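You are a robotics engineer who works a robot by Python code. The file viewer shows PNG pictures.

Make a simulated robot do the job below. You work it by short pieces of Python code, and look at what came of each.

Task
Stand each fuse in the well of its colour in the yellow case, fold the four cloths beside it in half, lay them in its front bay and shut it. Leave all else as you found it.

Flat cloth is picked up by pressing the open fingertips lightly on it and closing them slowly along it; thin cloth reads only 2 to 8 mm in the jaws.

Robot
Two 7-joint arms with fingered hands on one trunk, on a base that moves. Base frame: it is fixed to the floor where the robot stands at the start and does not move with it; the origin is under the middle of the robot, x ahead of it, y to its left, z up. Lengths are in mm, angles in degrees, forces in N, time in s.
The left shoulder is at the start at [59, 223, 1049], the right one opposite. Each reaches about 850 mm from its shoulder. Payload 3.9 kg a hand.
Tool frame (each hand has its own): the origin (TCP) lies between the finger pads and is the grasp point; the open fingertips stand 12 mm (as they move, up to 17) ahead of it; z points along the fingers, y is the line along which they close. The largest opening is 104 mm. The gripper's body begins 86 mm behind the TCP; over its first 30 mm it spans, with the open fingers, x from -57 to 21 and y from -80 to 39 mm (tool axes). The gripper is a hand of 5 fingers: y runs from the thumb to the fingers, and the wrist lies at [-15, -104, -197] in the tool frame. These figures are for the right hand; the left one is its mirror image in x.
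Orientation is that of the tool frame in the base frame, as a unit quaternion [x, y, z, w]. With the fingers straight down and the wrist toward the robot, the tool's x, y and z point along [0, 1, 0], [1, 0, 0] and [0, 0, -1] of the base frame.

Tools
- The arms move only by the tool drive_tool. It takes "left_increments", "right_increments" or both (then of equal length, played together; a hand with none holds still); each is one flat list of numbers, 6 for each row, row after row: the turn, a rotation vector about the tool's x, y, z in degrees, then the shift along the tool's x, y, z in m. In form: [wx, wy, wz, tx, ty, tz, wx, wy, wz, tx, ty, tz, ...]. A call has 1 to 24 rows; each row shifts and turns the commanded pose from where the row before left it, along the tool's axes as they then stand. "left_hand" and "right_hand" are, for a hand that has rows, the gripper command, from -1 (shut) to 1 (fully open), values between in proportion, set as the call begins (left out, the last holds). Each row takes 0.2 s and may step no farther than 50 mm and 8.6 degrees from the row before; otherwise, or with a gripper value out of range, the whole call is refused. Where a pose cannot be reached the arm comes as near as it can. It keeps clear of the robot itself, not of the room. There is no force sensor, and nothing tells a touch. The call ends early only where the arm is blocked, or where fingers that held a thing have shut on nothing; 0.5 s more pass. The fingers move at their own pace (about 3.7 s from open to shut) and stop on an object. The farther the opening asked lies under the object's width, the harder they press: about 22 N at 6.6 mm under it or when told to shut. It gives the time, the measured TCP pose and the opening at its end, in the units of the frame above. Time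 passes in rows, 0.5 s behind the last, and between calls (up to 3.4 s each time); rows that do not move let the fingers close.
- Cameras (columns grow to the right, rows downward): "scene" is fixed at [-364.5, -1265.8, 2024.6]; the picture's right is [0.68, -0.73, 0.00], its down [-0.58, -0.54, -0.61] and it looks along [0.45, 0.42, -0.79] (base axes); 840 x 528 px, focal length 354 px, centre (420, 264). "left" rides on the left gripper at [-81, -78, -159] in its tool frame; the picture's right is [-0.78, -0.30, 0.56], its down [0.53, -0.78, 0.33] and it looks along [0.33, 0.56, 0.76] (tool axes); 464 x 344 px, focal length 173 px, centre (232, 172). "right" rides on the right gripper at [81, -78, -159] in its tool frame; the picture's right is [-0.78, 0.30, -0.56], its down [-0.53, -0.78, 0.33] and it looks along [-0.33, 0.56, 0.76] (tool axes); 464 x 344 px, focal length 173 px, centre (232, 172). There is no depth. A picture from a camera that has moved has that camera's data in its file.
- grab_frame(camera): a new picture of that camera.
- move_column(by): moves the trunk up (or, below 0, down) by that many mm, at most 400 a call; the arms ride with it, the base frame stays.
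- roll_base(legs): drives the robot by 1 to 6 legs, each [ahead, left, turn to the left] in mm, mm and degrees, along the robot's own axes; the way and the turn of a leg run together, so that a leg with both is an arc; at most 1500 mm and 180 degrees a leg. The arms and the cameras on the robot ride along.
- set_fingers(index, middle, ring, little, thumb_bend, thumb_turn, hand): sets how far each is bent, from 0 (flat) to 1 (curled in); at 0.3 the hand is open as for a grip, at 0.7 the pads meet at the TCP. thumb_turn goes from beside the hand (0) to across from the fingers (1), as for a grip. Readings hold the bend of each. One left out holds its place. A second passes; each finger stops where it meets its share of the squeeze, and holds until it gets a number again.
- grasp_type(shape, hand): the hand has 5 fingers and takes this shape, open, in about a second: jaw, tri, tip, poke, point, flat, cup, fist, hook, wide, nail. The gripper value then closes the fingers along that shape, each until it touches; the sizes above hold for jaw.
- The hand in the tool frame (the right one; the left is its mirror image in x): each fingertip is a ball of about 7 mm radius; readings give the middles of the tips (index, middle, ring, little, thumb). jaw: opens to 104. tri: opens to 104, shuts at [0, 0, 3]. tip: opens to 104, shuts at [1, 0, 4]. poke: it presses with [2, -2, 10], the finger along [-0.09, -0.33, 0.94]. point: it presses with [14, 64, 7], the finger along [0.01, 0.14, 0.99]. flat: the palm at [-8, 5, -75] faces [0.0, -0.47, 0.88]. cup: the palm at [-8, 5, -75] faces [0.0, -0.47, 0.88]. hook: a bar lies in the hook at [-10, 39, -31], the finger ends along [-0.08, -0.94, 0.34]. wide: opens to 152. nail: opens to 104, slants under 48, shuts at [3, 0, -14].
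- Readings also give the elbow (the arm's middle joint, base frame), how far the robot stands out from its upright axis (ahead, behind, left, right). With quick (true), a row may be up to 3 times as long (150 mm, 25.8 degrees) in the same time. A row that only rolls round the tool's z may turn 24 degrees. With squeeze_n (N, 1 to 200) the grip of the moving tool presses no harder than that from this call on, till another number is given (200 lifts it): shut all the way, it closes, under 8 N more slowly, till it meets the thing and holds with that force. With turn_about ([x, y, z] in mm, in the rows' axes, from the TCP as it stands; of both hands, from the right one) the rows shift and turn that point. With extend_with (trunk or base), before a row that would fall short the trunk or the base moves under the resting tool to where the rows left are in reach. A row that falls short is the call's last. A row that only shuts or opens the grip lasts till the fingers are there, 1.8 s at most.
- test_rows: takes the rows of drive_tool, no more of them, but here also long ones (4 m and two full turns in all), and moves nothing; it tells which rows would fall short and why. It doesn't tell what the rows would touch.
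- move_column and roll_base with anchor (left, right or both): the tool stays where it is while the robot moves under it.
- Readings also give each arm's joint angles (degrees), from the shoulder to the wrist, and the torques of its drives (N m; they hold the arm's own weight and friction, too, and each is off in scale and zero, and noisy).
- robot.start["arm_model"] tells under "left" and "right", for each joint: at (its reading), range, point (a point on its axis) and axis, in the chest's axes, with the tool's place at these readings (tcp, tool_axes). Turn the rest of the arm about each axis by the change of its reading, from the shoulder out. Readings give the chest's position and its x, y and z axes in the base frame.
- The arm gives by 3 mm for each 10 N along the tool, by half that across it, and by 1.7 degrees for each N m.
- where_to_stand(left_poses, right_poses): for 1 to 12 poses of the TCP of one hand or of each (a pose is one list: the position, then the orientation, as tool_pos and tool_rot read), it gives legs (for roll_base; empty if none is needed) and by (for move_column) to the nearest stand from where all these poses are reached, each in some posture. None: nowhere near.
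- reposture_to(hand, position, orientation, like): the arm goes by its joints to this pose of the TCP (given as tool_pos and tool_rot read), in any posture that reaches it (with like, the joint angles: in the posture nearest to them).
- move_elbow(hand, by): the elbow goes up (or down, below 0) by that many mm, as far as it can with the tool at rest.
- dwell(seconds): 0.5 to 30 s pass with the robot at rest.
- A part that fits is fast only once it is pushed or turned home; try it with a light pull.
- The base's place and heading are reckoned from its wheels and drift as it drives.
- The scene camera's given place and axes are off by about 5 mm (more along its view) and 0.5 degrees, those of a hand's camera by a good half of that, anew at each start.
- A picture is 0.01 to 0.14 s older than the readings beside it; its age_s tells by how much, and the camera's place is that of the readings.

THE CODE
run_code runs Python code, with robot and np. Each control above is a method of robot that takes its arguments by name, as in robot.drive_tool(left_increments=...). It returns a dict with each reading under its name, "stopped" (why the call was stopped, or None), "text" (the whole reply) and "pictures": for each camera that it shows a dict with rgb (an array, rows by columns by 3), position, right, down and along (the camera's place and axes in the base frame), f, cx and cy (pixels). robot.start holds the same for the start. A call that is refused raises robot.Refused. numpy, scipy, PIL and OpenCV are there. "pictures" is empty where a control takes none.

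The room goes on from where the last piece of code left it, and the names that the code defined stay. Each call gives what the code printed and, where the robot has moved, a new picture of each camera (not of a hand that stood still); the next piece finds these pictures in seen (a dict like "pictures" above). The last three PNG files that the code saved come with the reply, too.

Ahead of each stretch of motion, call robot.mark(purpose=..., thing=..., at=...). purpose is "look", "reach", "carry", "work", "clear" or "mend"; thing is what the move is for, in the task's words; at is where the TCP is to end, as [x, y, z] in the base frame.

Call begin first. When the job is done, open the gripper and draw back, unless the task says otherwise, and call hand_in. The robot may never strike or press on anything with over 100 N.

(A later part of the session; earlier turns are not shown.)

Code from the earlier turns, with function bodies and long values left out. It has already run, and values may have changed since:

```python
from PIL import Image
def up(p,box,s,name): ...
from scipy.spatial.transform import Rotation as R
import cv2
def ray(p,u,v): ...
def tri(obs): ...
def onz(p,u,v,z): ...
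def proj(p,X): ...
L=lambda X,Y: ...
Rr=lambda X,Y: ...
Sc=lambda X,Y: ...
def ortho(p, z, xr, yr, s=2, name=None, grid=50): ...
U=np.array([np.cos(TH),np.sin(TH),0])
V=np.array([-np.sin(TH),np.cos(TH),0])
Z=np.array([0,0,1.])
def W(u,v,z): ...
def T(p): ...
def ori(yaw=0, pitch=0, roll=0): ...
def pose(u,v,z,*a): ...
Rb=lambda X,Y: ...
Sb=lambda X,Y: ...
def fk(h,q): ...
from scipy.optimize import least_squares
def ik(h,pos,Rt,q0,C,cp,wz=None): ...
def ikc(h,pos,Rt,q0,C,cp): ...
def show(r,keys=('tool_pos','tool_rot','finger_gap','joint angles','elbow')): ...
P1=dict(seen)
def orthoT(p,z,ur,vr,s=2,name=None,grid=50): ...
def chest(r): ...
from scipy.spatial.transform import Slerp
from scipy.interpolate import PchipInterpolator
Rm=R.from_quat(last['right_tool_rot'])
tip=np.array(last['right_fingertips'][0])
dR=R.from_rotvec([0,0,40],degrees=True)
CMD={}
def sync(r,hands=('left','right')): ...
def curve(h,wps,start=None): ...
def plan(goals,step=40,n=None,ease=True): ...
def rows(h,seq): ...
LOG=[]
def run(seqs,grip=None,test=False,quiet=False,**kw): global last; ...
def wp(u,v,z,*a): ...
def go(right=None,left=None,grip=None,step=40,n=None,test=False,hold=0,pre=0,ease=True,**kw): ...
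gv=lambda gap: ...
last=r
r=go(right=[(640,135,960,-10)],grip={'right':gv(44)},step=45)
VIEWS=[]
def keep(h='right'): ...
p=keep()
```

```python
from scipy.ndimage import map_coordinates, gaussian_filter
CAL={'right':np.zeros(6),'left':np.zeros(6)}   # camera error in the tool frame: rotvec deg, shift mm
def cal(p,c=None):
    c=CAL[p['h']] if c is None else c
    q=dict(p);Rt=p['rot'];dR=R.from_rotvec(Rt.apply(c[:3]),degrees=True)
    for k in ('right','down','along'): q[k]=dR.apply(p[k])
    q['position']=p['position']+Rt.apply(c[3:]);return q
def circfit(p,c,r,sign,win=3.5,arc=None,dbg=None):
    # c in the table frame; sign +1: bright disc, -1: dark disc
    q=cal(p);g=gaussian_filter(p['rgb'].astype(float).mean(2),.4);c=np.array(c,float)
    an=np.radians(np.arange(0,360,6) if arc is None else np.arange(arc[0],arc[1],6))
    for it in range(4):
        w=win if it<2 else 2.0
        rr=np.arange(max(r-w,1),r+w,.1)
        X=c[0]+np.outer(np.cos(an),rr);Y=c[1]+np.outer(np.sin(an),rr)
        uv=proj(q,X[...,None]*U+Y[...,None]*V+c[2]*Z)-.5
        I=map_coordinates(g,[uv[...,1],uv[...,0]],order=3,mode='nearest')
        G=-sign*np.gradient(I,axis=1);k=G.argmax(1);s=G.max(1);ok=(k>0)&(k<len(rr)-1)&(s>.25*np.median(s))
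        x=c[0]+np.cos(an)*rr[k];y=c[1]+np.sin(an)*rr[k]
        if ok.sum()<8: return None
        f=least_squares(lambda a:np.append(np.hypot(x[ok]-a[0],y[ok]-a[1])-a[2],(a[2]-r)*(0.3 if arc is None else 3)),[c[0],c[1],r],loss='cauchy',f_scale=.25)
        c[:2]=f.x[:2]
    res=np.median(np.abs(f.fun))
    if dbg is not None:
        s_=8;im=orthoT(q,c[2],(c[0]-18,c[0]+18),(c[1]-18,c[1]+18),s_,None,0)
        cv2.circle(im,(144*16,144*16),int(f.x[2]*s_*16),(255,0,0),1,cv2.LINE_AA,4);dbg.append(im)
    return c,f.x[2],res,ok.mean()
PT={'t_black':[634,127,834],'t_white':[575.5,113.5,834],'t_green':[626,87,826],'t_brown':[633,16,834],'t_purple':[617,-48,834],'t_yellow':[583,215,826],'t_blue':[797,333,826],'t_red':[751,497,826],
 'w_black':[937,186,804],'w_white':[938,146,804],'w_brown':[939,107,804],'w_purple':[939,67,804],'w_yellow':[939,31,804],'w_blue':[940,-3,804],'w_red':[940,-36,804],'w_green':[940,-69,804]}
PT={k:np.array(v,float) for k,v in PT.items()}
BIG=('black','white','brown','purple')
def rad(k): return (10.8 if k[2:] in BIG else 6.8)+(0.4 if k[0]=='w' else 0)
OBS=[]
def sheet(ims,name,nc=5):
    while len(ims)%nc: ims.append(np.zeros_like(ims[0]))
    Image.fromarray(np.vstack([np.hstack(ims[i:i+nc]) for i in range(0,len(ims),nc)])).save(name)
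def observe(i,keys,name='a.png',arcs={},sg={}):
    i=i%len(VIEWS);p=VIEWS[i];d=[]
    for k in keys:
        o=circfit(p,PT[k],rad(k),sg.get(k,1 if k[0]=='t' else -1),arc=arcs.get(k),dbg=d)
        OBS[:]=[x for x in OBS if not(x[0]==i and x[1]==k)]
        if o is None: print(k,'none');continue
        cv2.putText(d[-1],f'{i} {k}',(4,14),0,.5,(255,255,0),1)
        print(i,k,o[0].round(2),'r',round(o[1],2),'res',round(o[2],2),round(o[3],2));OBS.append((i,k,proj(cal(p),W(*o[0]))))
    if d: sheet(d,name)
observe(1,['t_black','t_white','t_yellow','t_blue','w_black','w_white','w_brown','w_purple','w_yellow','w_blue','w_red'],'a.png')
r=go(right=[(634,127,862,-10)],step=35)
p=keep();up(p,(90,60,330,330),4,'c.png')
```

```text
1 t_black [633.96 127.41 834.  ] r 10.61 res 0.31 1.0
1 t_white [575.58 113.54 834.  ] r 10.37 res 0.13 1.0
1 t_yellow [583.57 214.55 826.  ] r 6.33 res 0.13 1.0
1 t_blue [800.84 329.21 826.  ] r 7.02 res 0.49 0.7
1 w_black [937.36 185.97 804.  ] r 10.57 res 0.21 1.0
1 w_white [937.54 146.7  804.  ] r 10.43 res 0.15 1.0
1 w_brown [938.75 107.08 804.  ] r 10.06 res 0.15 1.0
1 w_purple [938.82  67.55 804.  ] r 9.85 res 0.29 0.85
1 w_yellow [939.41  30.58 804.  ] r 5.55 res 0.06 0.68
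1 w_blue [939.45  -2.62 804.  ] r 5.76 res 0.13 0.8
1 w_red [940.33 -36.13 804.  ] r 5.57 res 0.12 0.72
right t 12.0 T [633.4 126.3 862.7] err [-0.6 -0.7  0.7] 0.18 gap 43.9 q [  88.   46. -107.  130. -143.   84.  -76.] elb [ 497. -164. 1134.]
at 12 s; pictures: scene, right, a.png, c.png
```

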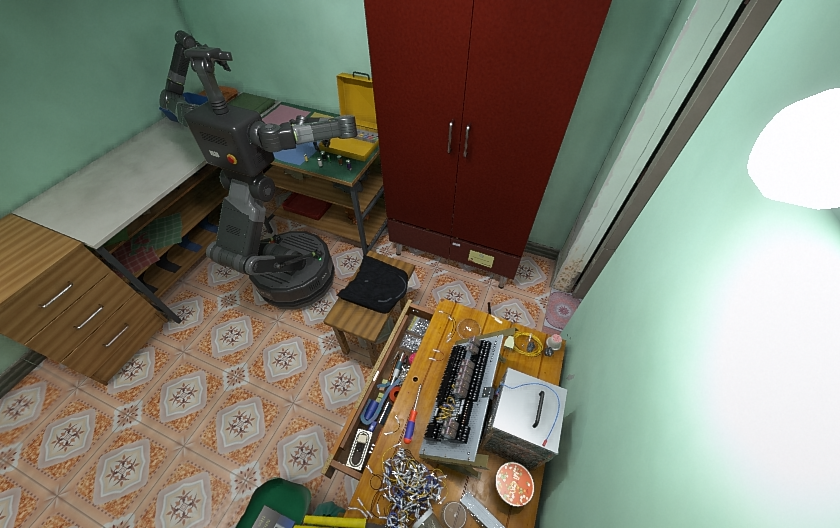

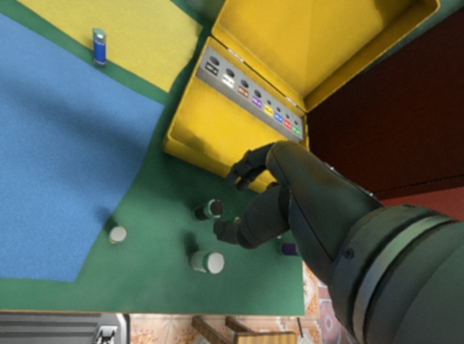

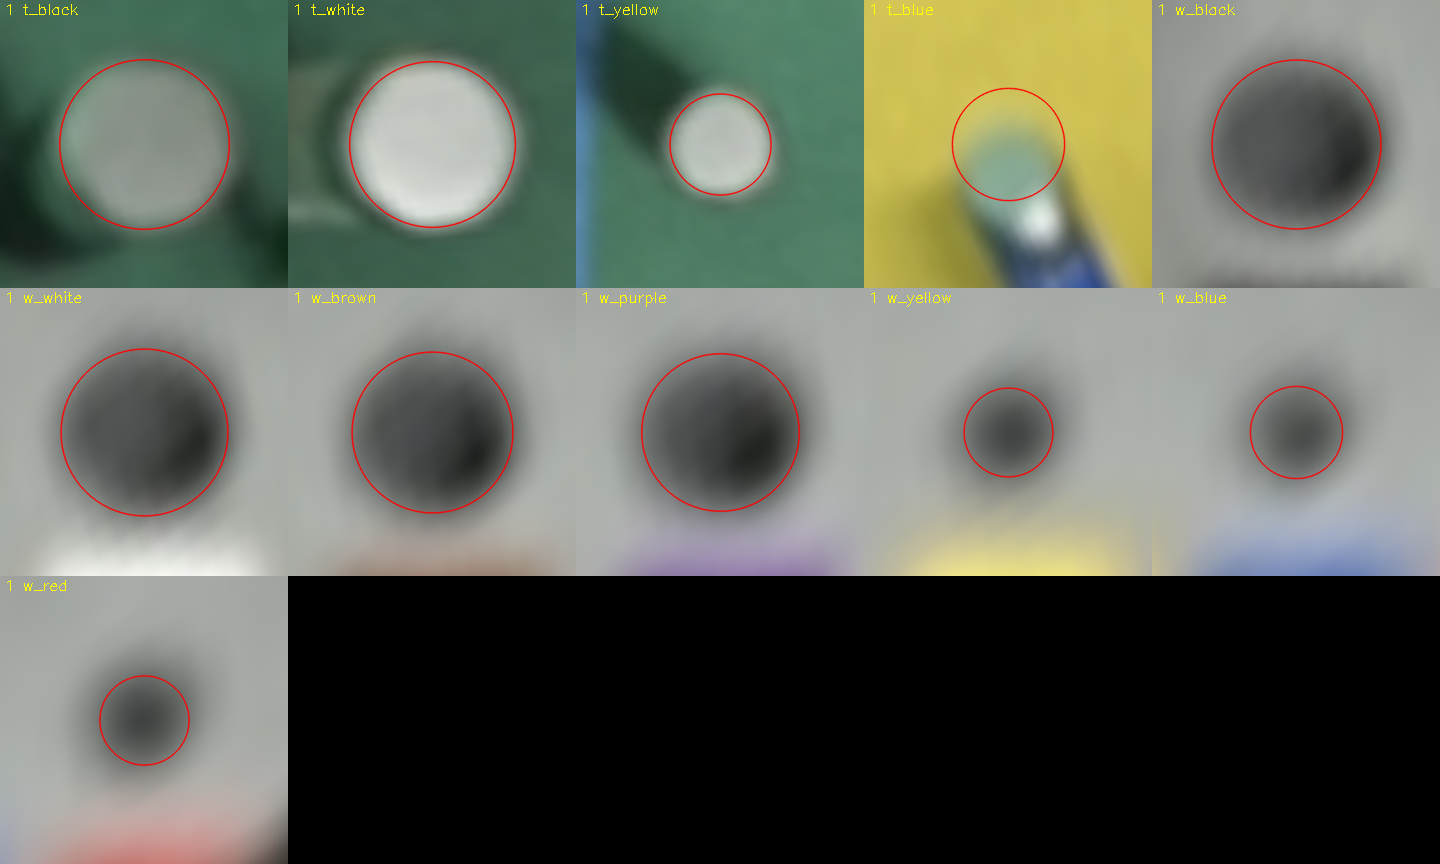

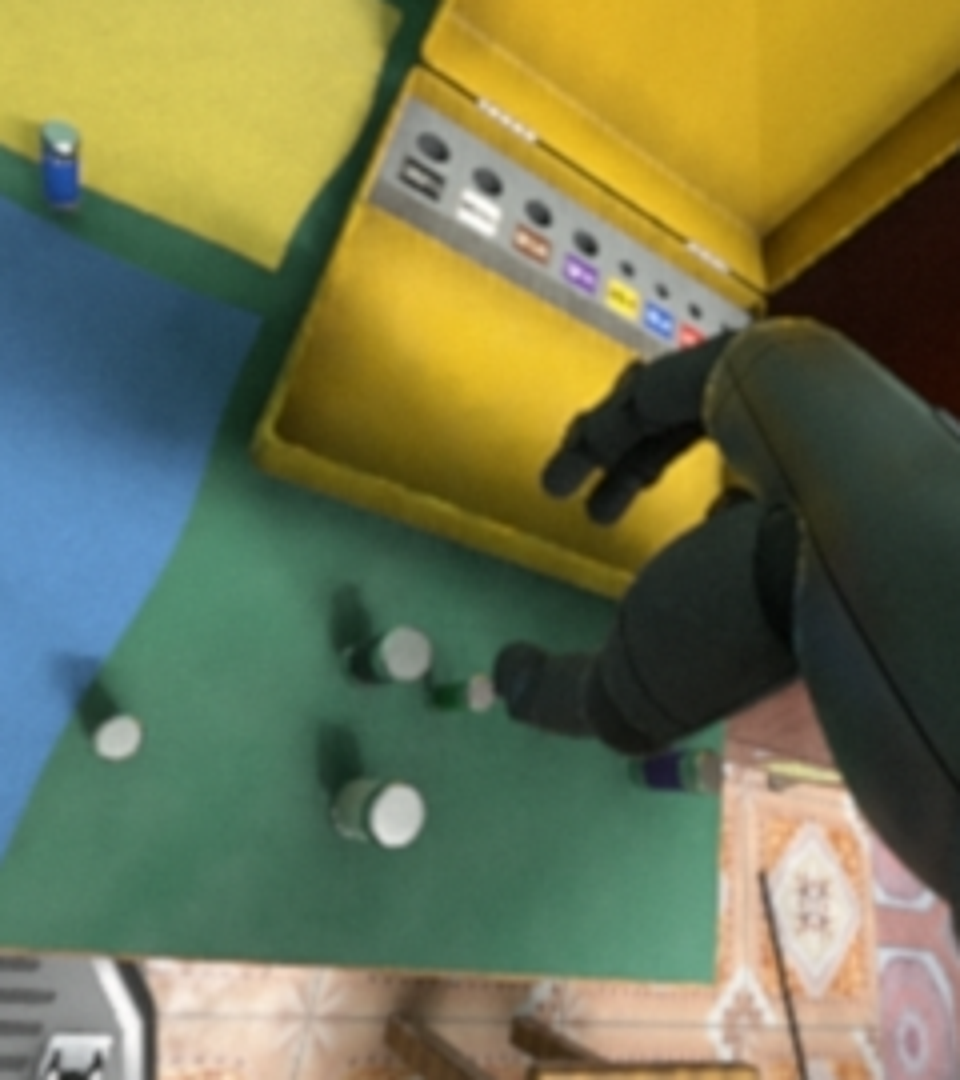

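```python
VIEWS.pop();print(last['pictures'].keys())
p=keep()
def keepnow(h='right'):
    p=dict(last['pictures'][h]) if h in last['pictures'] else dict(robot.grab_frame(camera=h)['pictures'][h])
    p['tcp']=np.array(last[h+'_tool_pos']);p['rot']=R.from_quat(last[h+'_tool_rot']);p['tips']=np.array(last[h+'_fingertips']);p['h']=h;VIEWS.append(p);return p
import inspect
_g=gaussian_filter
def lin(p): return gaussian_filter(((p['rgb'].astype(float)/255)**2.2).mean(2),.3)
def circfit(p,c,r,sign,win=3.5,arc=None,dbg=None):
    q=cal(p);g=lin(p);c=np.array(c,float)
    an=np.radians(np.arange(0,360,6) if arc is None else np.arange(arc[0],arc[1],6))
    for it in range(4):
        w=win if it<2 else 2.2
        rr=np.arange(max(r-w,1),r+w,.1)
        X=c[0]+np.outer(np.cos(an),rr);Y=c[1]+np.outer(np.sin(an),rr)
        uv=proj(q,X[...,None]*U+Y[...,None]*V+c[2]*Z)-.5
        I=map_coordinates(g,[uv[...,1],uv[...,0]],order=3,mode='nearest')
        G=np.gradient(I,axis=1);G=np.abs(G) if sign==0 else -sign*G
        k=G.argmax(1);s=G.max(1);ok=(k>0)&(k<len(rr)-1)&(s>.25*np.median(s))
        x=c[0]+np.cos(an)*rr[k];y=c[1]+np.sin(an)*rr[k]
        if ok.sum()<8: return None
        f=least_squares(lambda a:np.append(np.hypot(x[ok]-a[0],y[ok]-a[1])-a[2],(a[2]-r)*(0.3 if arc is None else 3)),[c[0],c[1],r],loss='cauchy',f_scale=.25)
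        c[:2]=f.x[:2]
    res=np.median(np.abs(f.fun))
    if dbg is not None:
        s_=8;im=orthoT(q,c[2],(c[0]-18,c[0]+18),(c[1]-18,c[1]+18),s_,None,0)
        cv2.circle(im,(144*16,144*16),int(f.x[2]*s_*16),(255,0,0),1,cv2.LINE_AA,4);dbg.append(im)
    return c,f.x[2],res,ok.mean()
OBS.clear()
WK=[k for k in PT if k[0]=='w']
observe(0,['t_black','t_white','t_yellow','t_green','t_purple']+WK[:4],'a.png')
observe(1,['t_black','t_white','t_yellow']+WK[:7],'a.png')
observe(2,['t_black','t_white','t_yellow']+WK,'b.png',sg={'t_black':-1})
up(p,(170,130,290,290),8,'c.png')
```

```text
dict_keys([])
0 t_black [634.85 127.94 834.  ] r 10.04 res 0.15 1.0
0 t_white [576.08 114.83 834.  ] r 9.91 res 0.19 1.0
0 t_yellow [584.38 215.6  826.  ] r 5.69 res 0.1 1.0
0 t_green [628.28  87.37 826.  ] r 5.15 res 0.26 1.0
0 t_purple [619.89 -47.74 834.  ] r 9.13 res 0.33 0.92
0 w_black [935.85 186.37 804.  ] r 10.79 res 0.2 1.0
0 w_white [934.94 147.35 804.  ] r 11.56 res 0.3 0.85
0 w_brown [936.57 108.37 804.  ] r 10.46 res 0.17 1.0
0 w_purple [937.36  68.66 804.  ] r 10.41 res 0.2 1.0
1 t_black [634.03 127.46 834.  ] r 10.32 res 0.27 1.0
1 t_white [575.51 113.4  834.  ] r 9.79 res 0.09 1.0
1 t_yellow [583.44 214.31 826.  ] r 5.95 res 0.14 1.0
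1 w_black [937.27 185.56 804.  ] r 11.35 res 0.17 1.0
1 w_white [937.54 146.42 804.  ] r 11.3 res 0.18 0.87
1 w_brown [938.63 106.89 804.  ] r 11.11 res 0.16 1.0
1 w_purple [938.76  67.3  804.  ] r 11.03 res 0.22 1.0
1 w_yellow [939.68  30.56 804.  ] r 6.74 res 0.17 1.0
1 w_blue [939.31  -2.67 804.  ] r 6.55 res 0.14 1.0
1 w_red [940.38 -35.88 804.  ] r 7.01 res 0.2 1.0
Traceback (most recent call last):
  File "code14", line 33, in <module>
    observe(1,['t_black','t_white','t_yellow']+WK[:7],'a.png')
    ~~~~~~~^^^^^^^^^^^^^^^^^^^^^^^^^^^^^^^^^^^^^^^^^^^^^^^^^^^
  File "code13", line 46, in observe
    if d: sheet(d,name)
          ~~~~~^^^^^^^^
  File "code13", line 37, in sheet
    Image.fromarray(np.vstack([np.hstack(ims[i:i+nc]) for i in range(0,len(ims),nc)])).save(name)
                    ~~~~~~~~~^^^^^^^^^^^^^^^^^^^^^^^^^^^^^^^^^^^^^^^^^^^^^^^^^^^^^^^^
ValueError: all the input array dimensions except for the concatenation axis must match exactly, but along dimension 1, the array at index 0 has size 1439 and the array at index 1 has size 1440
at 12 s; pictures: a.png
```

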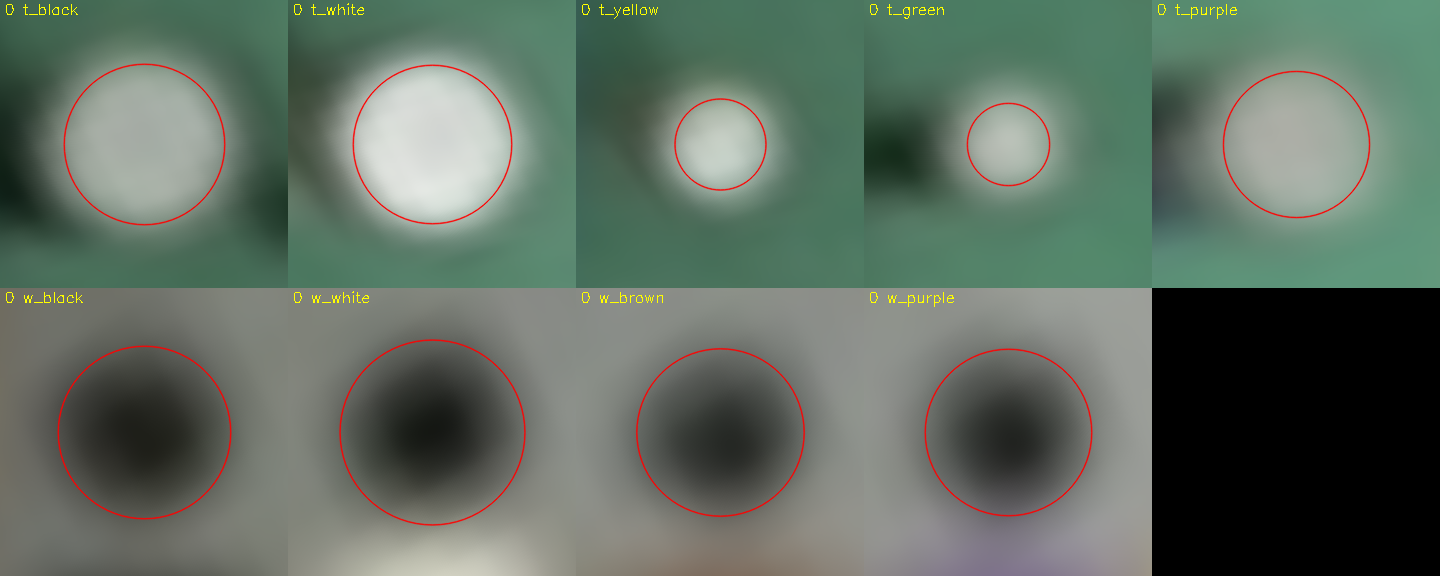

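```python
def sheet(ims,name,nc=5):
    h,w=ims[0].shape[:2];ims=[cv2.resize(i,(w,h)) for i in ims]
    while len(ims)%nc: ims.append(np.zeros_like(ims[0]))
    Image.fromarray(np.vstack([np.hstack(ims[i:i+nc]) for i in range(0,len(ims),nc)])).save(name)
def rad(k): return (10 if k[2:] in BIG else 6)+(1 if k[0]=='w' else 0)
observe(2,['t_black','t_white','t_yellow']+WK,'b.png',sg={'t_black':-1})
def overlay(p,box,s,name,cyl=[],tips=True,circ=[]):
    q=cal(p);im=np.array(Image.fromarray(p['rgb']).crop(box).resize(((box[2]-box[0])*s,(box[3]-box[1])*s),Image.BICUBIC))
    im=(255*(im/255.)**.7).astype(np.uint8)
    f=lambda X:((proj(q,X)-box[:2])*s-.5)
    def pl(X,col,cl=True): cv2.polylines(im,[np.round(f(X)*16).astype(np.int32)],cl,col,1,cv2.LINE_AA,4)
    an=np.linspace(0,2*np.pi,48)[:,None]
    def ring(c,ax,r):
        a=np.cross(ax,[.3,.5,.1]);a/=np.linalg.norm(a);b=np.cross(ax,a);return c+r*(np.cos(an)*a+np.sin(an)*b)
    if tips:
        for t in p['tips'][[0,1,4]]:
            c=p['tcp']+p['rot'].apply(t);d=c-q['position'];pl(ring(c,d/np.linalg.norm(d),7),(0,255,255))
    for a,b,r in cyl:
        ax=(b-a)/np.linalg.norm(b-a);pl(ring(a,ax,r),(255,0,0));pl(ring(b,ax,r),(255,0,0))
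        n=np.cross(ax,a-q['position']);n/=np.linalg.norm(n)
        for sg in (1,-1): pl(np.array([a+sg*r*n,b+sg*r*n]),(255,0,0),False)
    for c,r in circ: pl(ring(c,Z,r),(255,0,255))
    if name: Image.fromarray(im).save(name)
    return im
overlay(VIEWS[2],(170,140,280,290),8,'c.png',cyl=[(W(634,127.4,834),W(634,127.4,776),10),(W(575.5,113.4,834),W(575.5,113.4,776),10)])
def ba(verbose=True,sig_view=.4):
    keys=sorted({o[1] for o in OBS});nv=len(VIEWS)
    def f(x):
        c=x[:6];P=x[6:6+3*len(keys)].reshape(-1,3);dv=x[6+3*len(keys):].reshape(-1,6);qs={};r=[]
        for i,k,uv in OBS:
            if i not in qs: qs[i]=cal(VIEWS[i],c+dv[i])
            r.append((proj(qs[i],W(*P[keys.index(k)]))-uv)/.2)
        wz=np.array([P[j,2] for j,k in enumerate(keys) if k[0]=='w'])
        pr=(P-np.array([PT[k] for k in keys])).ravel()/20
        return np.concatenate(r+[c[:3]/.3,c[3:]/2.5,(dv[:,:3]/.06).ravel(),(dv[:,3:]/sig_view).ravel(),(wz-wz.mean())/.2,pr]+[g(c) for g in EXTRA])
    x0=np.concatenate([CAL['right'],np.array([PT[k] for k in keys]).ravel(),np.zeros(6*nv)])
    s=least_squares(f,x0,loss='soft_l1',f_scale=1.5);cov=np.linalg.inv(s.jac.T@s.jac);sd=np.sqrt(np.diag(cov))
    CAL['right']=s.x[:6]
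    for j,k in enumerate(keys): PT[k]=s.x[6+3*j:9+3*j]
    if verbose:
        print('cal',s.x[:6].round(2),'sd',sd[:6].round(2),'rms px',round(.2*np.sqrt(np.mean(s.fun[:2*len(OBS)]**2)),3))
        for j,k in enumerate(keys): print(k,PT[k].round(1),sd[6+3*j:9+3*j].round(1))
    return s
EXTRA=[]
s=ba()
```

```text
2 t_black [633.53 126.64 834.  ] r 9.17 res 0.09 0.7
2 t_white [575.2  113.39 834.  ] r 9.89 res 0.09 1.0
2 t_yellow [582.97 214.34 826.  ] r 5.94 res 0.15 1.0
2 w_black [938.58 185.54 804.  ] r 11.5 res 0.28 1.0
2 w_white [939. 146. 804.] r 11.58 res 0.18 0.82
2 w_brown [939.91 106.19 804.  ] r 11.2 res 0.21 1.0
2 w_purple [940.44  66.81 804.  ] r 11.19 res 0.23 1.0
2 w_yellow [940.79  30.09 804.  ] r 7.06 res 0.17 1.0
2 w_blue [941.39  -3.47 804.  ] r 7.18 res 0.13 1.0
2 w_red [941.81 -36.51 804.  ] r 6.99 res 0.26 1.0
2 w_green [941.97 -70.29 804.  ] r 7.01 res 0.37 1.0
cal [ 0.14 -0.11  0.01  0.06  0.38  0.3 ] sd [0.13 0.12 0.28 2.25 2.24 2.32] rms px 0.062
t_black [633.3 126.9 834.4] [2.4 2.5 3.2]
t_green [627.   86.1 826.4] [ 2.7  7.3 18.8]
t_purple [618.6 -49.  834.6] [ 2.8 10.2 17.3]
t_white [575.1 113.2 834.1] [2.3 2.7 3.6]
t_yellow [583.  214.  824.6] [2.3 2.3 5.1]
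w_black [932.6 185.6 806.4] [2.6 2.9 2.6]
w_blue [ 9.352e+02 -6.000e-01  8.064e+02] [2.9 3.1 2.6]
w_brown [933.9 107.7 806.4] [2.6 2.9 2.6]
w_green [936.2 -66.5 806.4] [3.2 3.3 2.6]
w_purple [934.4  68.6 806.4] [2.7 3.  2.6]
w_red [936.  -33.4 806.4] [3.  3.2 2.6]
w_white [932.7 146.8 806.4] [2.6 2.9 2.6]
w_yellow [935.   32.4 806.4] [2.8 3.  2.6]
at 12 s; pictures: b.png, c.png
```

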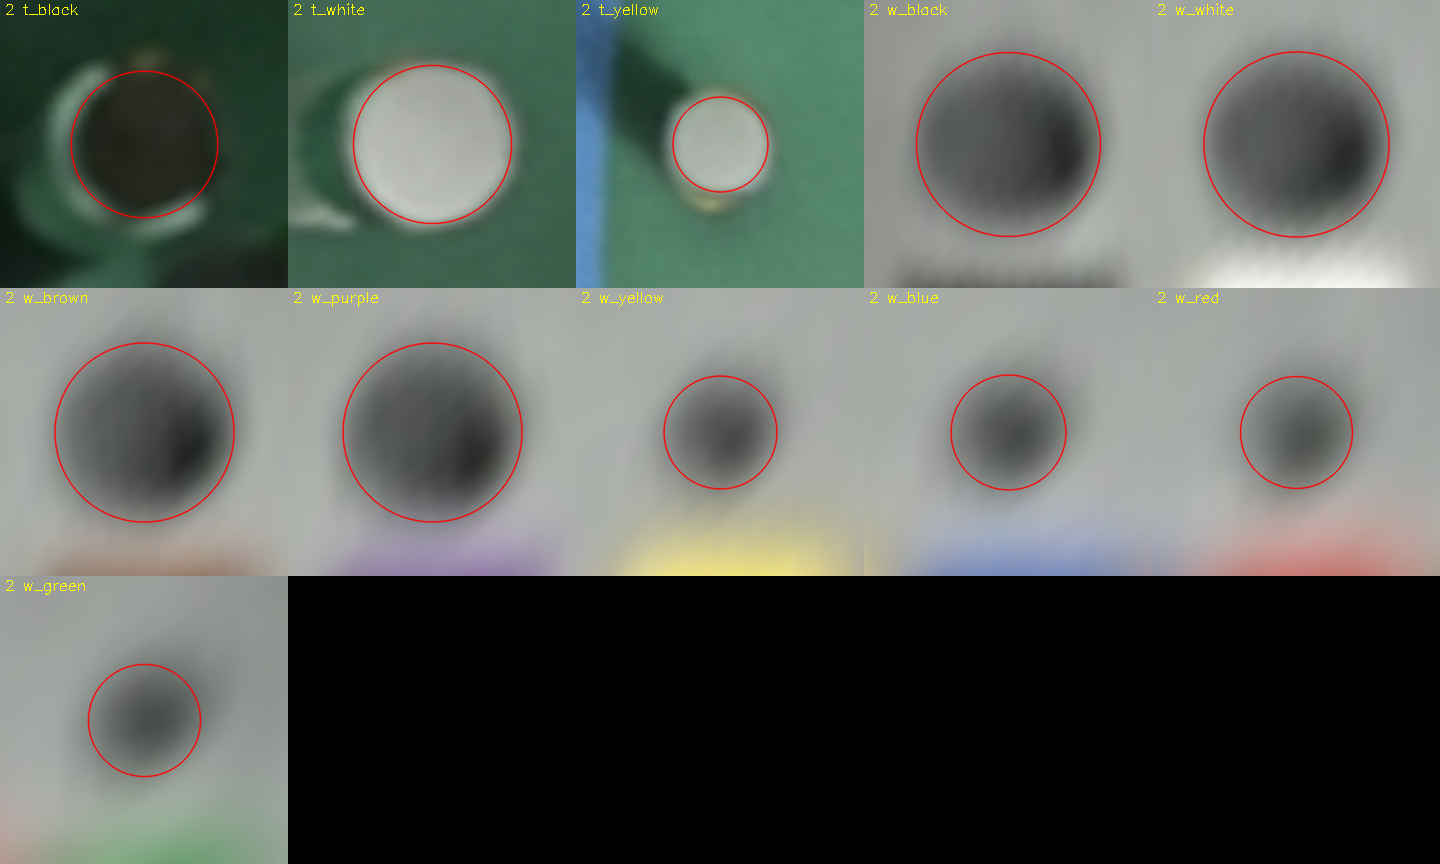

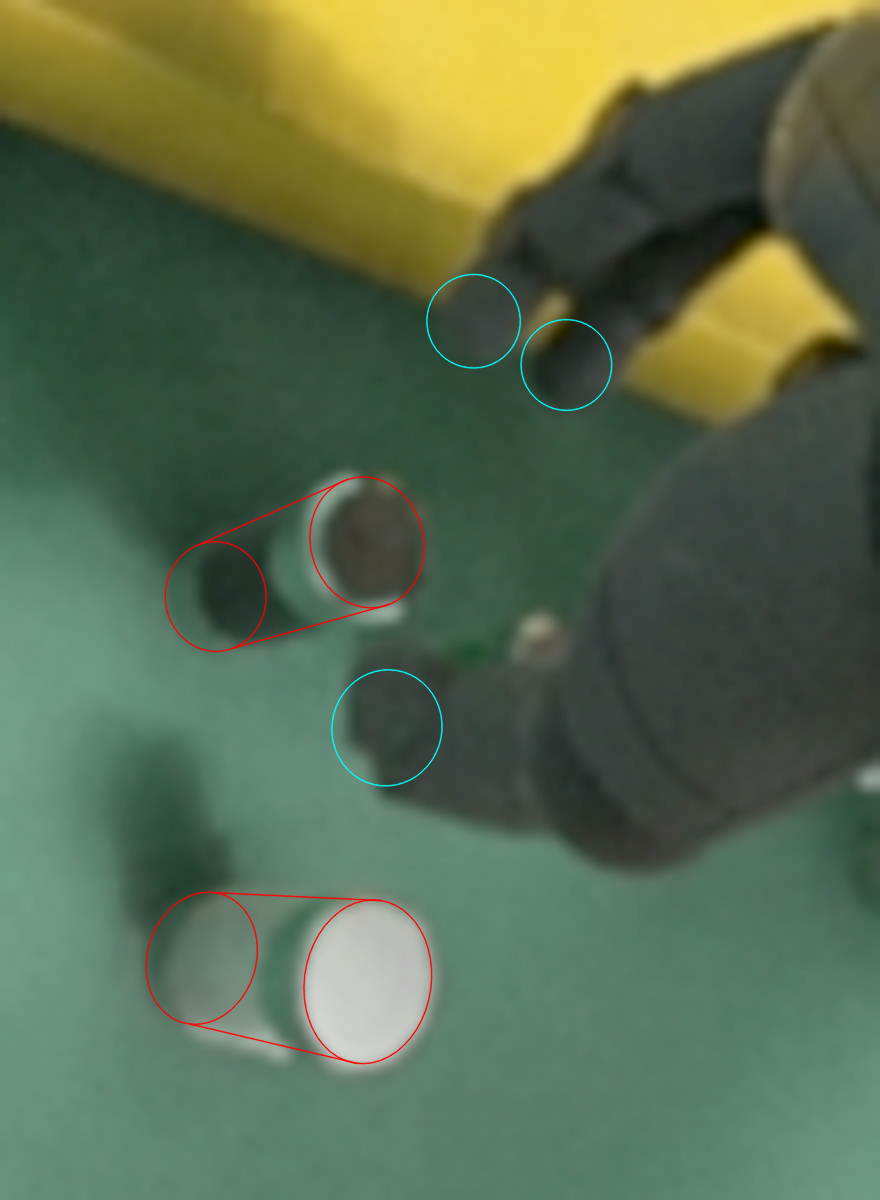

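```python
r=go(right=[(633.6,128.5,827,-10)],step=18)
pa=keepnow()
r=go(right=[(633.6,128.5,827,-10)],n=2,grip={'right':-1},squeeze_n=8)
print(r['right_fingertips'])
pb=keepnow()
cy=[(W(*PT['t_black']),W(*PT['t_black'])-58*Z,10)]
sheet([overlay(x,(180,160,270,250),8,None,cyl=cy) for x in (pa,pb)],'a.png',2)
```

```text
right t 13.3 T [632.5 128.3 827.6] err [-1.1 -0.2  0.6] 0.18 gap 43.9 q [  83.   44. -109.  128. -149.   82.  -74.] elb [ 499. -158. 1114.]
right t 15.6 T [632.4 128.2 827.6] err [-1.2 -0.3  0.6] 0.18 gap 12.8 q [  83.   44. -109.  128. -149.   82.  -74.] elb [ 499. -158. 1114.]
[[8.9, 11.1, 3.6], [-9.0, 11.3, 3.0], [-25.4, -7.2, -62.1], [-37.1, -8.3, -66.4], [-1.2, -18.3, 3.5]]
at 16 s; pictures: scene, right, a.png
```

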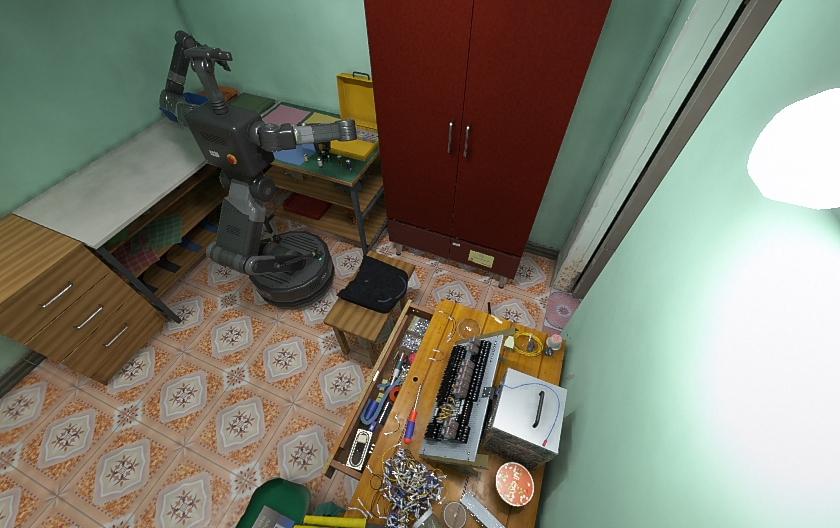

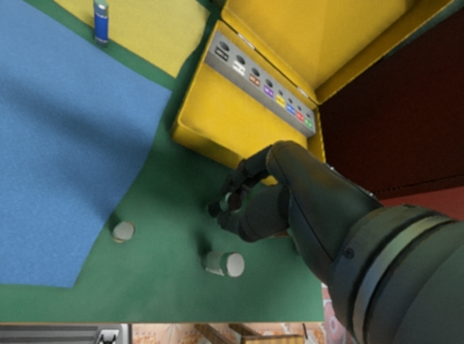

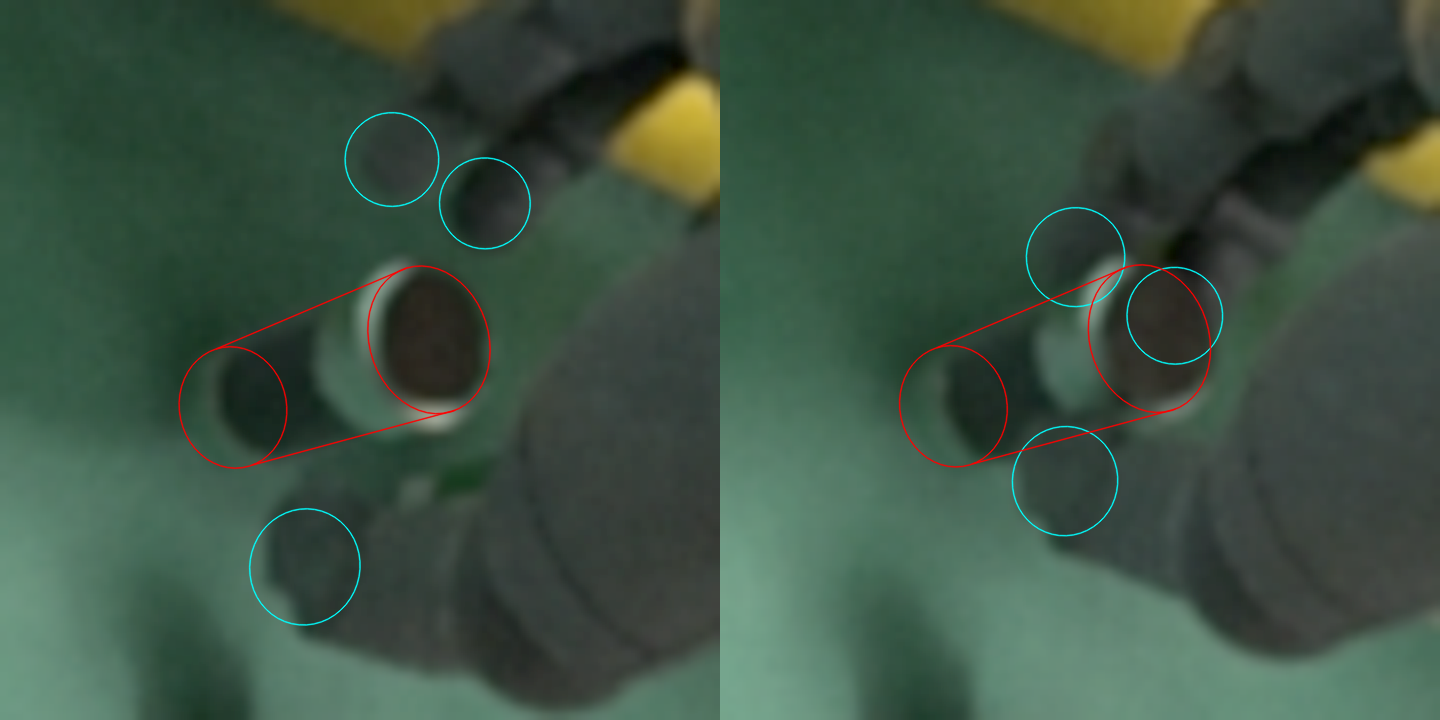

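```python
robot.mark(purpose='carry',thing='black fuse',at=list(W(932.5,187,832)))
path=[(637,129,868,-10),(700,142,895,-10),(880,178,892,-10),(932.5,187,866,-10)]
r=go(right=path,test=True)
if 'every row' in r['text']:
    r=go(right=path,step=36);print(r['right_fingertips'],r['chest position'])
    pc=keepnow()
    def intool(p,X): return p['rot'].inv().apply(X-p['tcp'])
    def fromtool(p,x): return p['tcp']+p['rot'].apply(x)
    ft=intool(pb,W(*PT['t_black']));fb=ft+pb['rot'].inv().apply(-58*Z)
    overlay(pc,(170,160,270,250),12,'a.png',cyl=[(fromtool(pc,ft),fromtool(pc,fb),10)],circ=[(W(*PT[k]),rad(k)) for k in WK],tips=False)
    up(pc,(170,160,270,250),12,'b.png')
```

```text
10 rows: every row is in reach
right fingertips at the last pose, as now bent (base frame): [[829.0, 490.0, 862.0], [832.0, 473.0, 862.0], [817.0, 454.0, 928.0], [818.0, 443.0, 933.0], [801.0, 476.0, 863.0]]
right t 18.4 T [931.8 186.4 866.6] err [-0.7 -0.6  0.6] 0.33 gap 11.2 q [  86.   10.  -98.   46. -120.   57. -120.] elb [ 578.   22. 1123.]
[[9.9, 10.7, 4.7], [-9.5, 9.7, 3.9], [-25.0, -4.4, -66.4], [-37.2, -6.0, -70.1], [1.3, -18.1, 2.5]] [111.2, 334.9, 1163.6]
at 18 s; pictures: scene, right, a.png, b.png
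```

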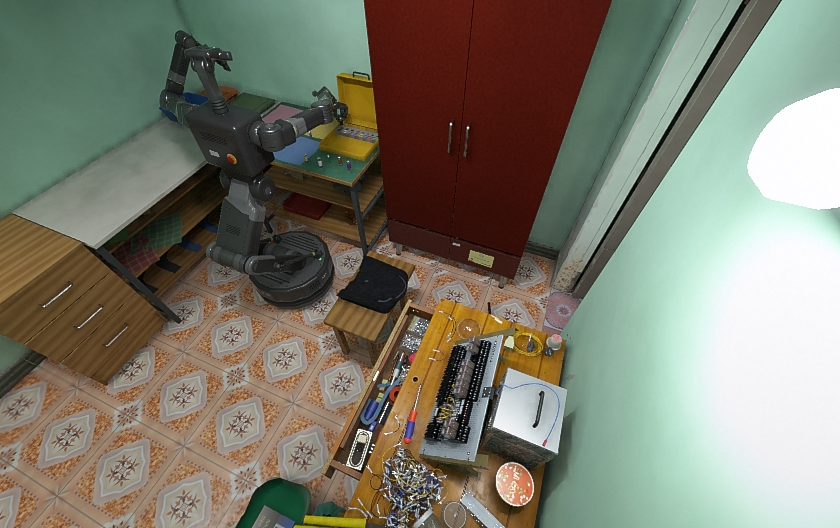

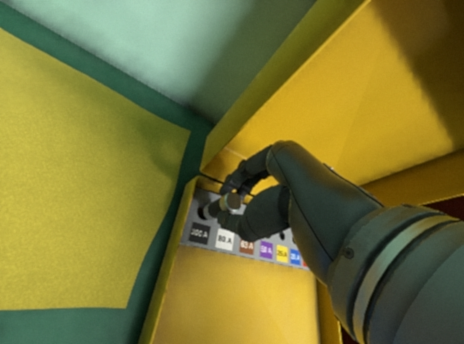

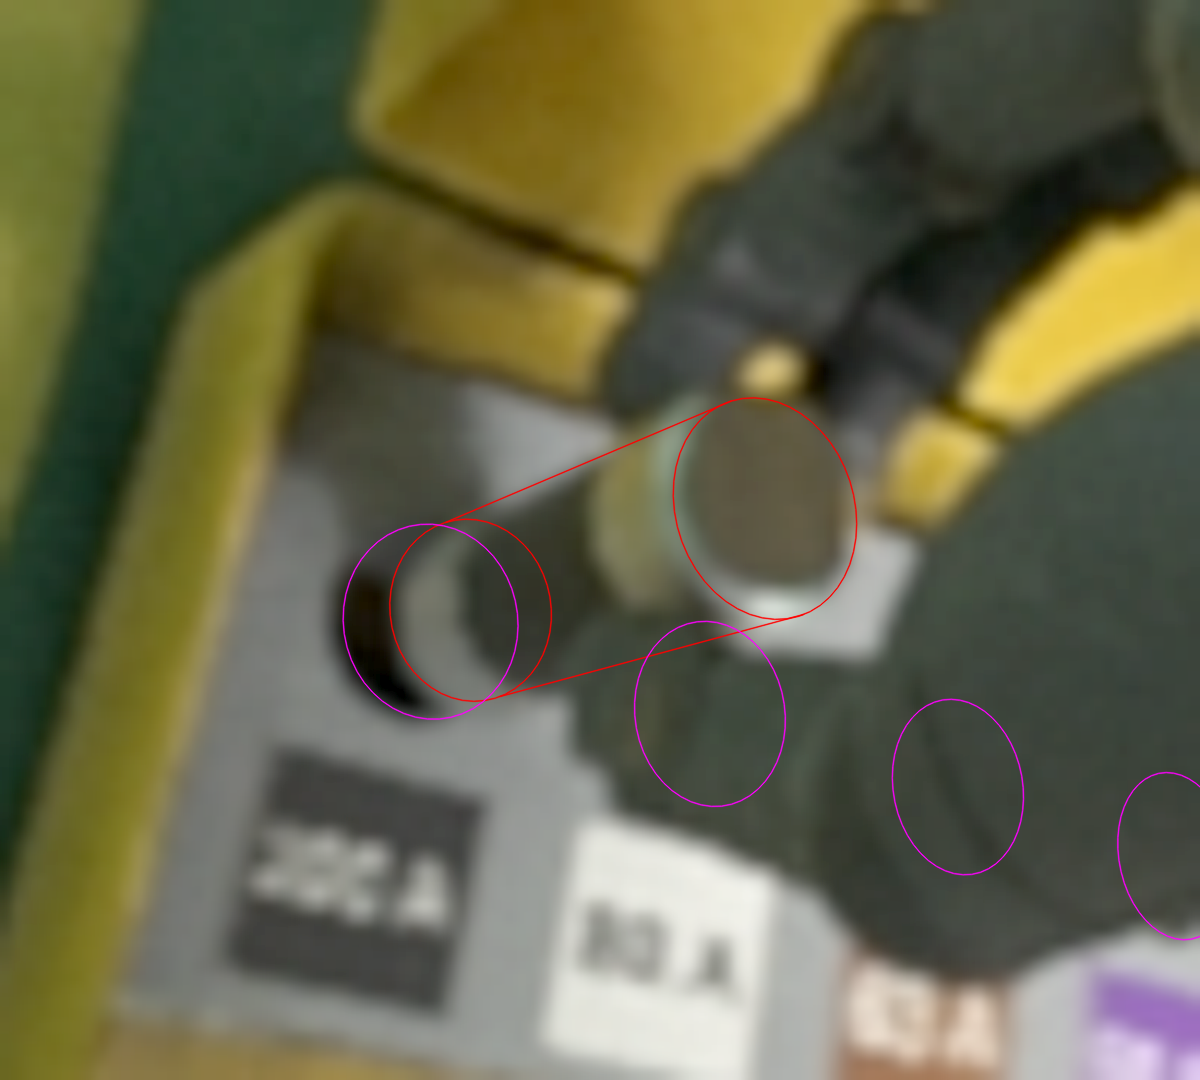

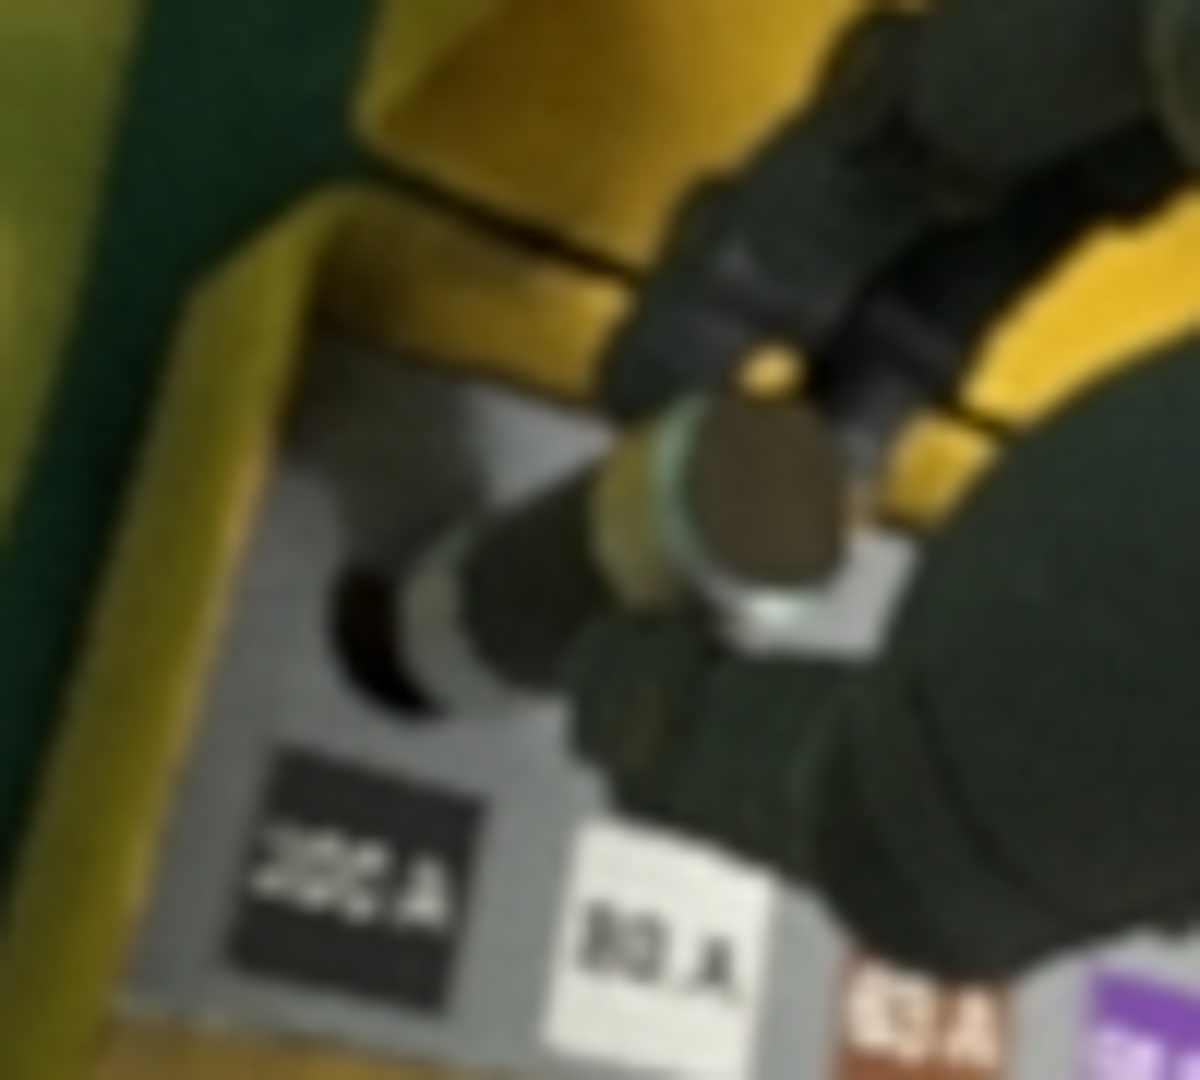

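```python
def rectfit(p,c,hu=11,hv=13,dbg=None):
    q=cal(p);g=gaussian_filter((p['rgb'].astype(float)/255)**1.5,(.3,.3,0));c=np.array(c,float)
    def edge(axis,sg):
        h=(hu,hv)[axis];o=np.linspace(-6,6,9);rr=np.arange(h-3,h+3,.05)
        A=c[axis]+sg*rr[None,:]+0*o[:,None];B=c[1-axis]+o[:,None]+0*rr[None,:]
        X,Y=(A,B) if axis==0 else (B,A)
        uv=proj(q,X[...,None]*U+Y[...,None]*V+c[2]*Z)-.5
        I=np.stack([map_coordinates(g[...,j],[uv[...,1],uv[...,0]],order=3,mode='nearest').mean(0) for j in range(3)])
        G=np.linalg.norm(np.gradient(I,axis=1),axis=0);return c[axis]+sg*rr[G.argmax()]
    for it in range(3):
        e=[edge(0,1),edge(0,-1),edge(1,1),edge(1,-1)];c[0]=(e[0]+e[1])/2;c[1]=(e[2]+e[3])/2
    if dbg is not None:
        im=orthoT(q,c[2],(c[0]-18,c[0]+18),(c[1]-18,c[1]+18),8,None,0);a=int((e[0]-e[1])*4);b=int((e[2]-e[3])*4)
        cv2.rectangle(im,(144-b,144-a),(144+b,144+a),(255,0,0),1);dbg.append(im)
    return c,(e[0]-e[1],e[2]-e[3])
for k in WK: PT['wl'+k[1:]]=PT[k]+[-27.5,0,0]
def obslab(i,cols,name=None):
    i=i%len(VIEWS);p=VIEWS[i];d=[]
    for k in cols:
        k='wl_'+k;c,s=rectfit(p,PT[k],dbg=d);OBS[:]=[x for x in OBS if not(x[0]==i and x[1]==k)]
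        print(i,k,c.round(2),np.round(s,1));OBS.append((i,k,proj(cal(p),W(*c))))
    if name: sheet(d,name)
COL=[k[2:] for k in WK]
print(len(VIEWS))
obslab(1,COL[:6]);obslab(2,COL,'b.png');obslab(3,COL);obslab(5,['black','white','purple','yellow','blue'],'c.png')
observe(3,['t_white','t_yellow']+WK,'a.png')
observe(5,['w_black'],'a.png',arcs={'w_black':(70,185)})
s=ba()
```

```text
6
1 wl_black [904.45 185.4  806.36] [21.6 27.5]
1 wl_white [905.51 146.64 806.4 ] [27.5 27.5]
1 wl_brown [905.82 104.15 806.38] [22.3 25.1]
1 wl_purple [906.55  65.11 806.38] [21.7 22.8]
1 wl_yellow [906.57  30.64 806.38] [27.1 29.8]
1 wl_blue [ 9.0800e+02 -5.9000e-01  8.0639e+02] [23.2 31.9]
2 wl_black [904.4  185.4  806.36] [21.7 27.3]
2 wl_white [905.61 147.29 806.4 ] [27.8 27.3]
2 wl_brown [905.62 107.33 806.38] [22.4 20.6]
2 wl_purple [906.38  69.26 806.38] [22.2 20.7]
2 wl_yellow [906.65  30.97 806.38] [26.6 29.3]
2 wl_blue [907.72   2.59 806.39] [23.4 27.4]
2 wl_red [908.26 -31.08 806.38] [22.6 26.8]
2 wl_green [909.19 -65.96 806.38] [23.9 23.3]
3 wl_black [904.73 185.3  806.36] [21.7 27.2]
3 wl_white [905.98 146.54 806.4 ] [27.7 27. ]
3 wl_brown [906.   107.35 806.38] [22.4 20.1]
3 wl_purple [906.65  68.56 806.38] [22.3 20. ]
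3 wl_yellow [907.42  29.74 806.38] [27.7 29.4]
3 wl_blue [ 9.0825e+02 -7.4000e-01  8.0639e+02] [23.3 31.1]
3 wl_red [908.54 -31.53 806.38] [22.8 30.4]
3 wl_green [912.39 -66.03 806.38] [18.  23.1]
5 wl_black [903.45 186.8  806.36] [23.5 27.1]
5 wl_white [904.36 147.82 806.4 ] [24.7 27.6]
5 wl_purple [905.45  67.51 806.38] [23.5 24.6]
5 wl_yellow [906.12  32.37 806.38] [24.3 28.5]
5 wl_blue [906.5    4.06 806.39] [23.3 28.2]
3 t_white [574.88 113.24 834.11] r 9.78 res 0.08 1.0
3 t_yellow [583.13 214.49 824.56] r 6.22 res 0.23 1.0
3 w_black [932.54 185.53 806.36] r 11.26 res 0.31 1.0
3 w_white [932.76 146.74 806.4 ] r 11.44 res 0.16 0.87
3 w_brown [934.33 107.01 806.38] r 10.97 res 0.42 1.0
3 w_purple [934.18  68.47 806.38] r 11.05 res 0.3 0.98
3 w_yellow [933.99  32.85 806.38] r 7.52 res 0.32 0.85
3 w_blue [ 9.3569e+02 -7.1000e-01  8.0639e+02] r 7.27 res 0.24 1.0
3 w_red [936.49 -33.69 806.38] r 7.0 res 0.3 1.0
3 w_green [936.35 -66.79 806.38] r 6.82 res 0.25 0.95
5 w_black [931.58 187.82 806.36] r 11.03 res 0.1 1.0
cal [ 0.19 -0.09 -0.22 -0.19  0.08  0.1 ] sd [0.09 0.08 0.12 2.12 2.08 2.2 ] rms px 0.193
t_black [633.  127.4 835.1] [2.2 2.4 3.1]
t_green [626.9  86.3 826.3] [ 2.5  7.2 18.8]
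t_purple [619.  -48.8 834.5] [ 2.4 10.2 17.3]
t_white [574.9 113.8 835.3] [2.1 2.3 2.7]
t_yellow [582.5 214.2 826. ] [2.1 2.1 4.4]
w_black [931.6 187.3 806.6] [2.2 2.2 2.3]
w_blue [934.8   1.4 806.7] [2.4 2.3 2.3]
w_brown [933.2 109.1 806.7] [2.2 2.3 2.3]
w_green [935.9 -64.4 806.7] [2.5 2.4 2.3]
w_purple [933.7  70.3 806.7] [2.3 2.3 2.3]
w_red [935.7 -31.3 806.7] [2.4 2.3 2.3]
w_white [931.8 148.4 806.7] [2.2 2.3 2.3]
w_yellow [934.2  34.4 806.6] [2.3 2.3 2.3]
wl_black [903.4 186.8 806.7] [2.1 2.2 2.3]
wl_blue [907.3   2.9 806.6] [2.2 2.4 2.3]
wl_brown [905.  108.5 806.7] [2.3 2.3 2.3]
wl_green [910.6 -63.9 806.7] [2.8 2.4 2.3]
wl_purple [905.7  69.5 806.8] [2.2 2.3 2.3]
wl_red [908.1 -29.4 806.7] [2.4 2.4 2.3]
wl_white [904.5 148.2 806.8] [2.2 2.2 2.3]
wl_yellow [906.6  32.2 806.6] [2.2 2.3 2.3]
at 18 s; pictures: b.png, c.png, a.png
```

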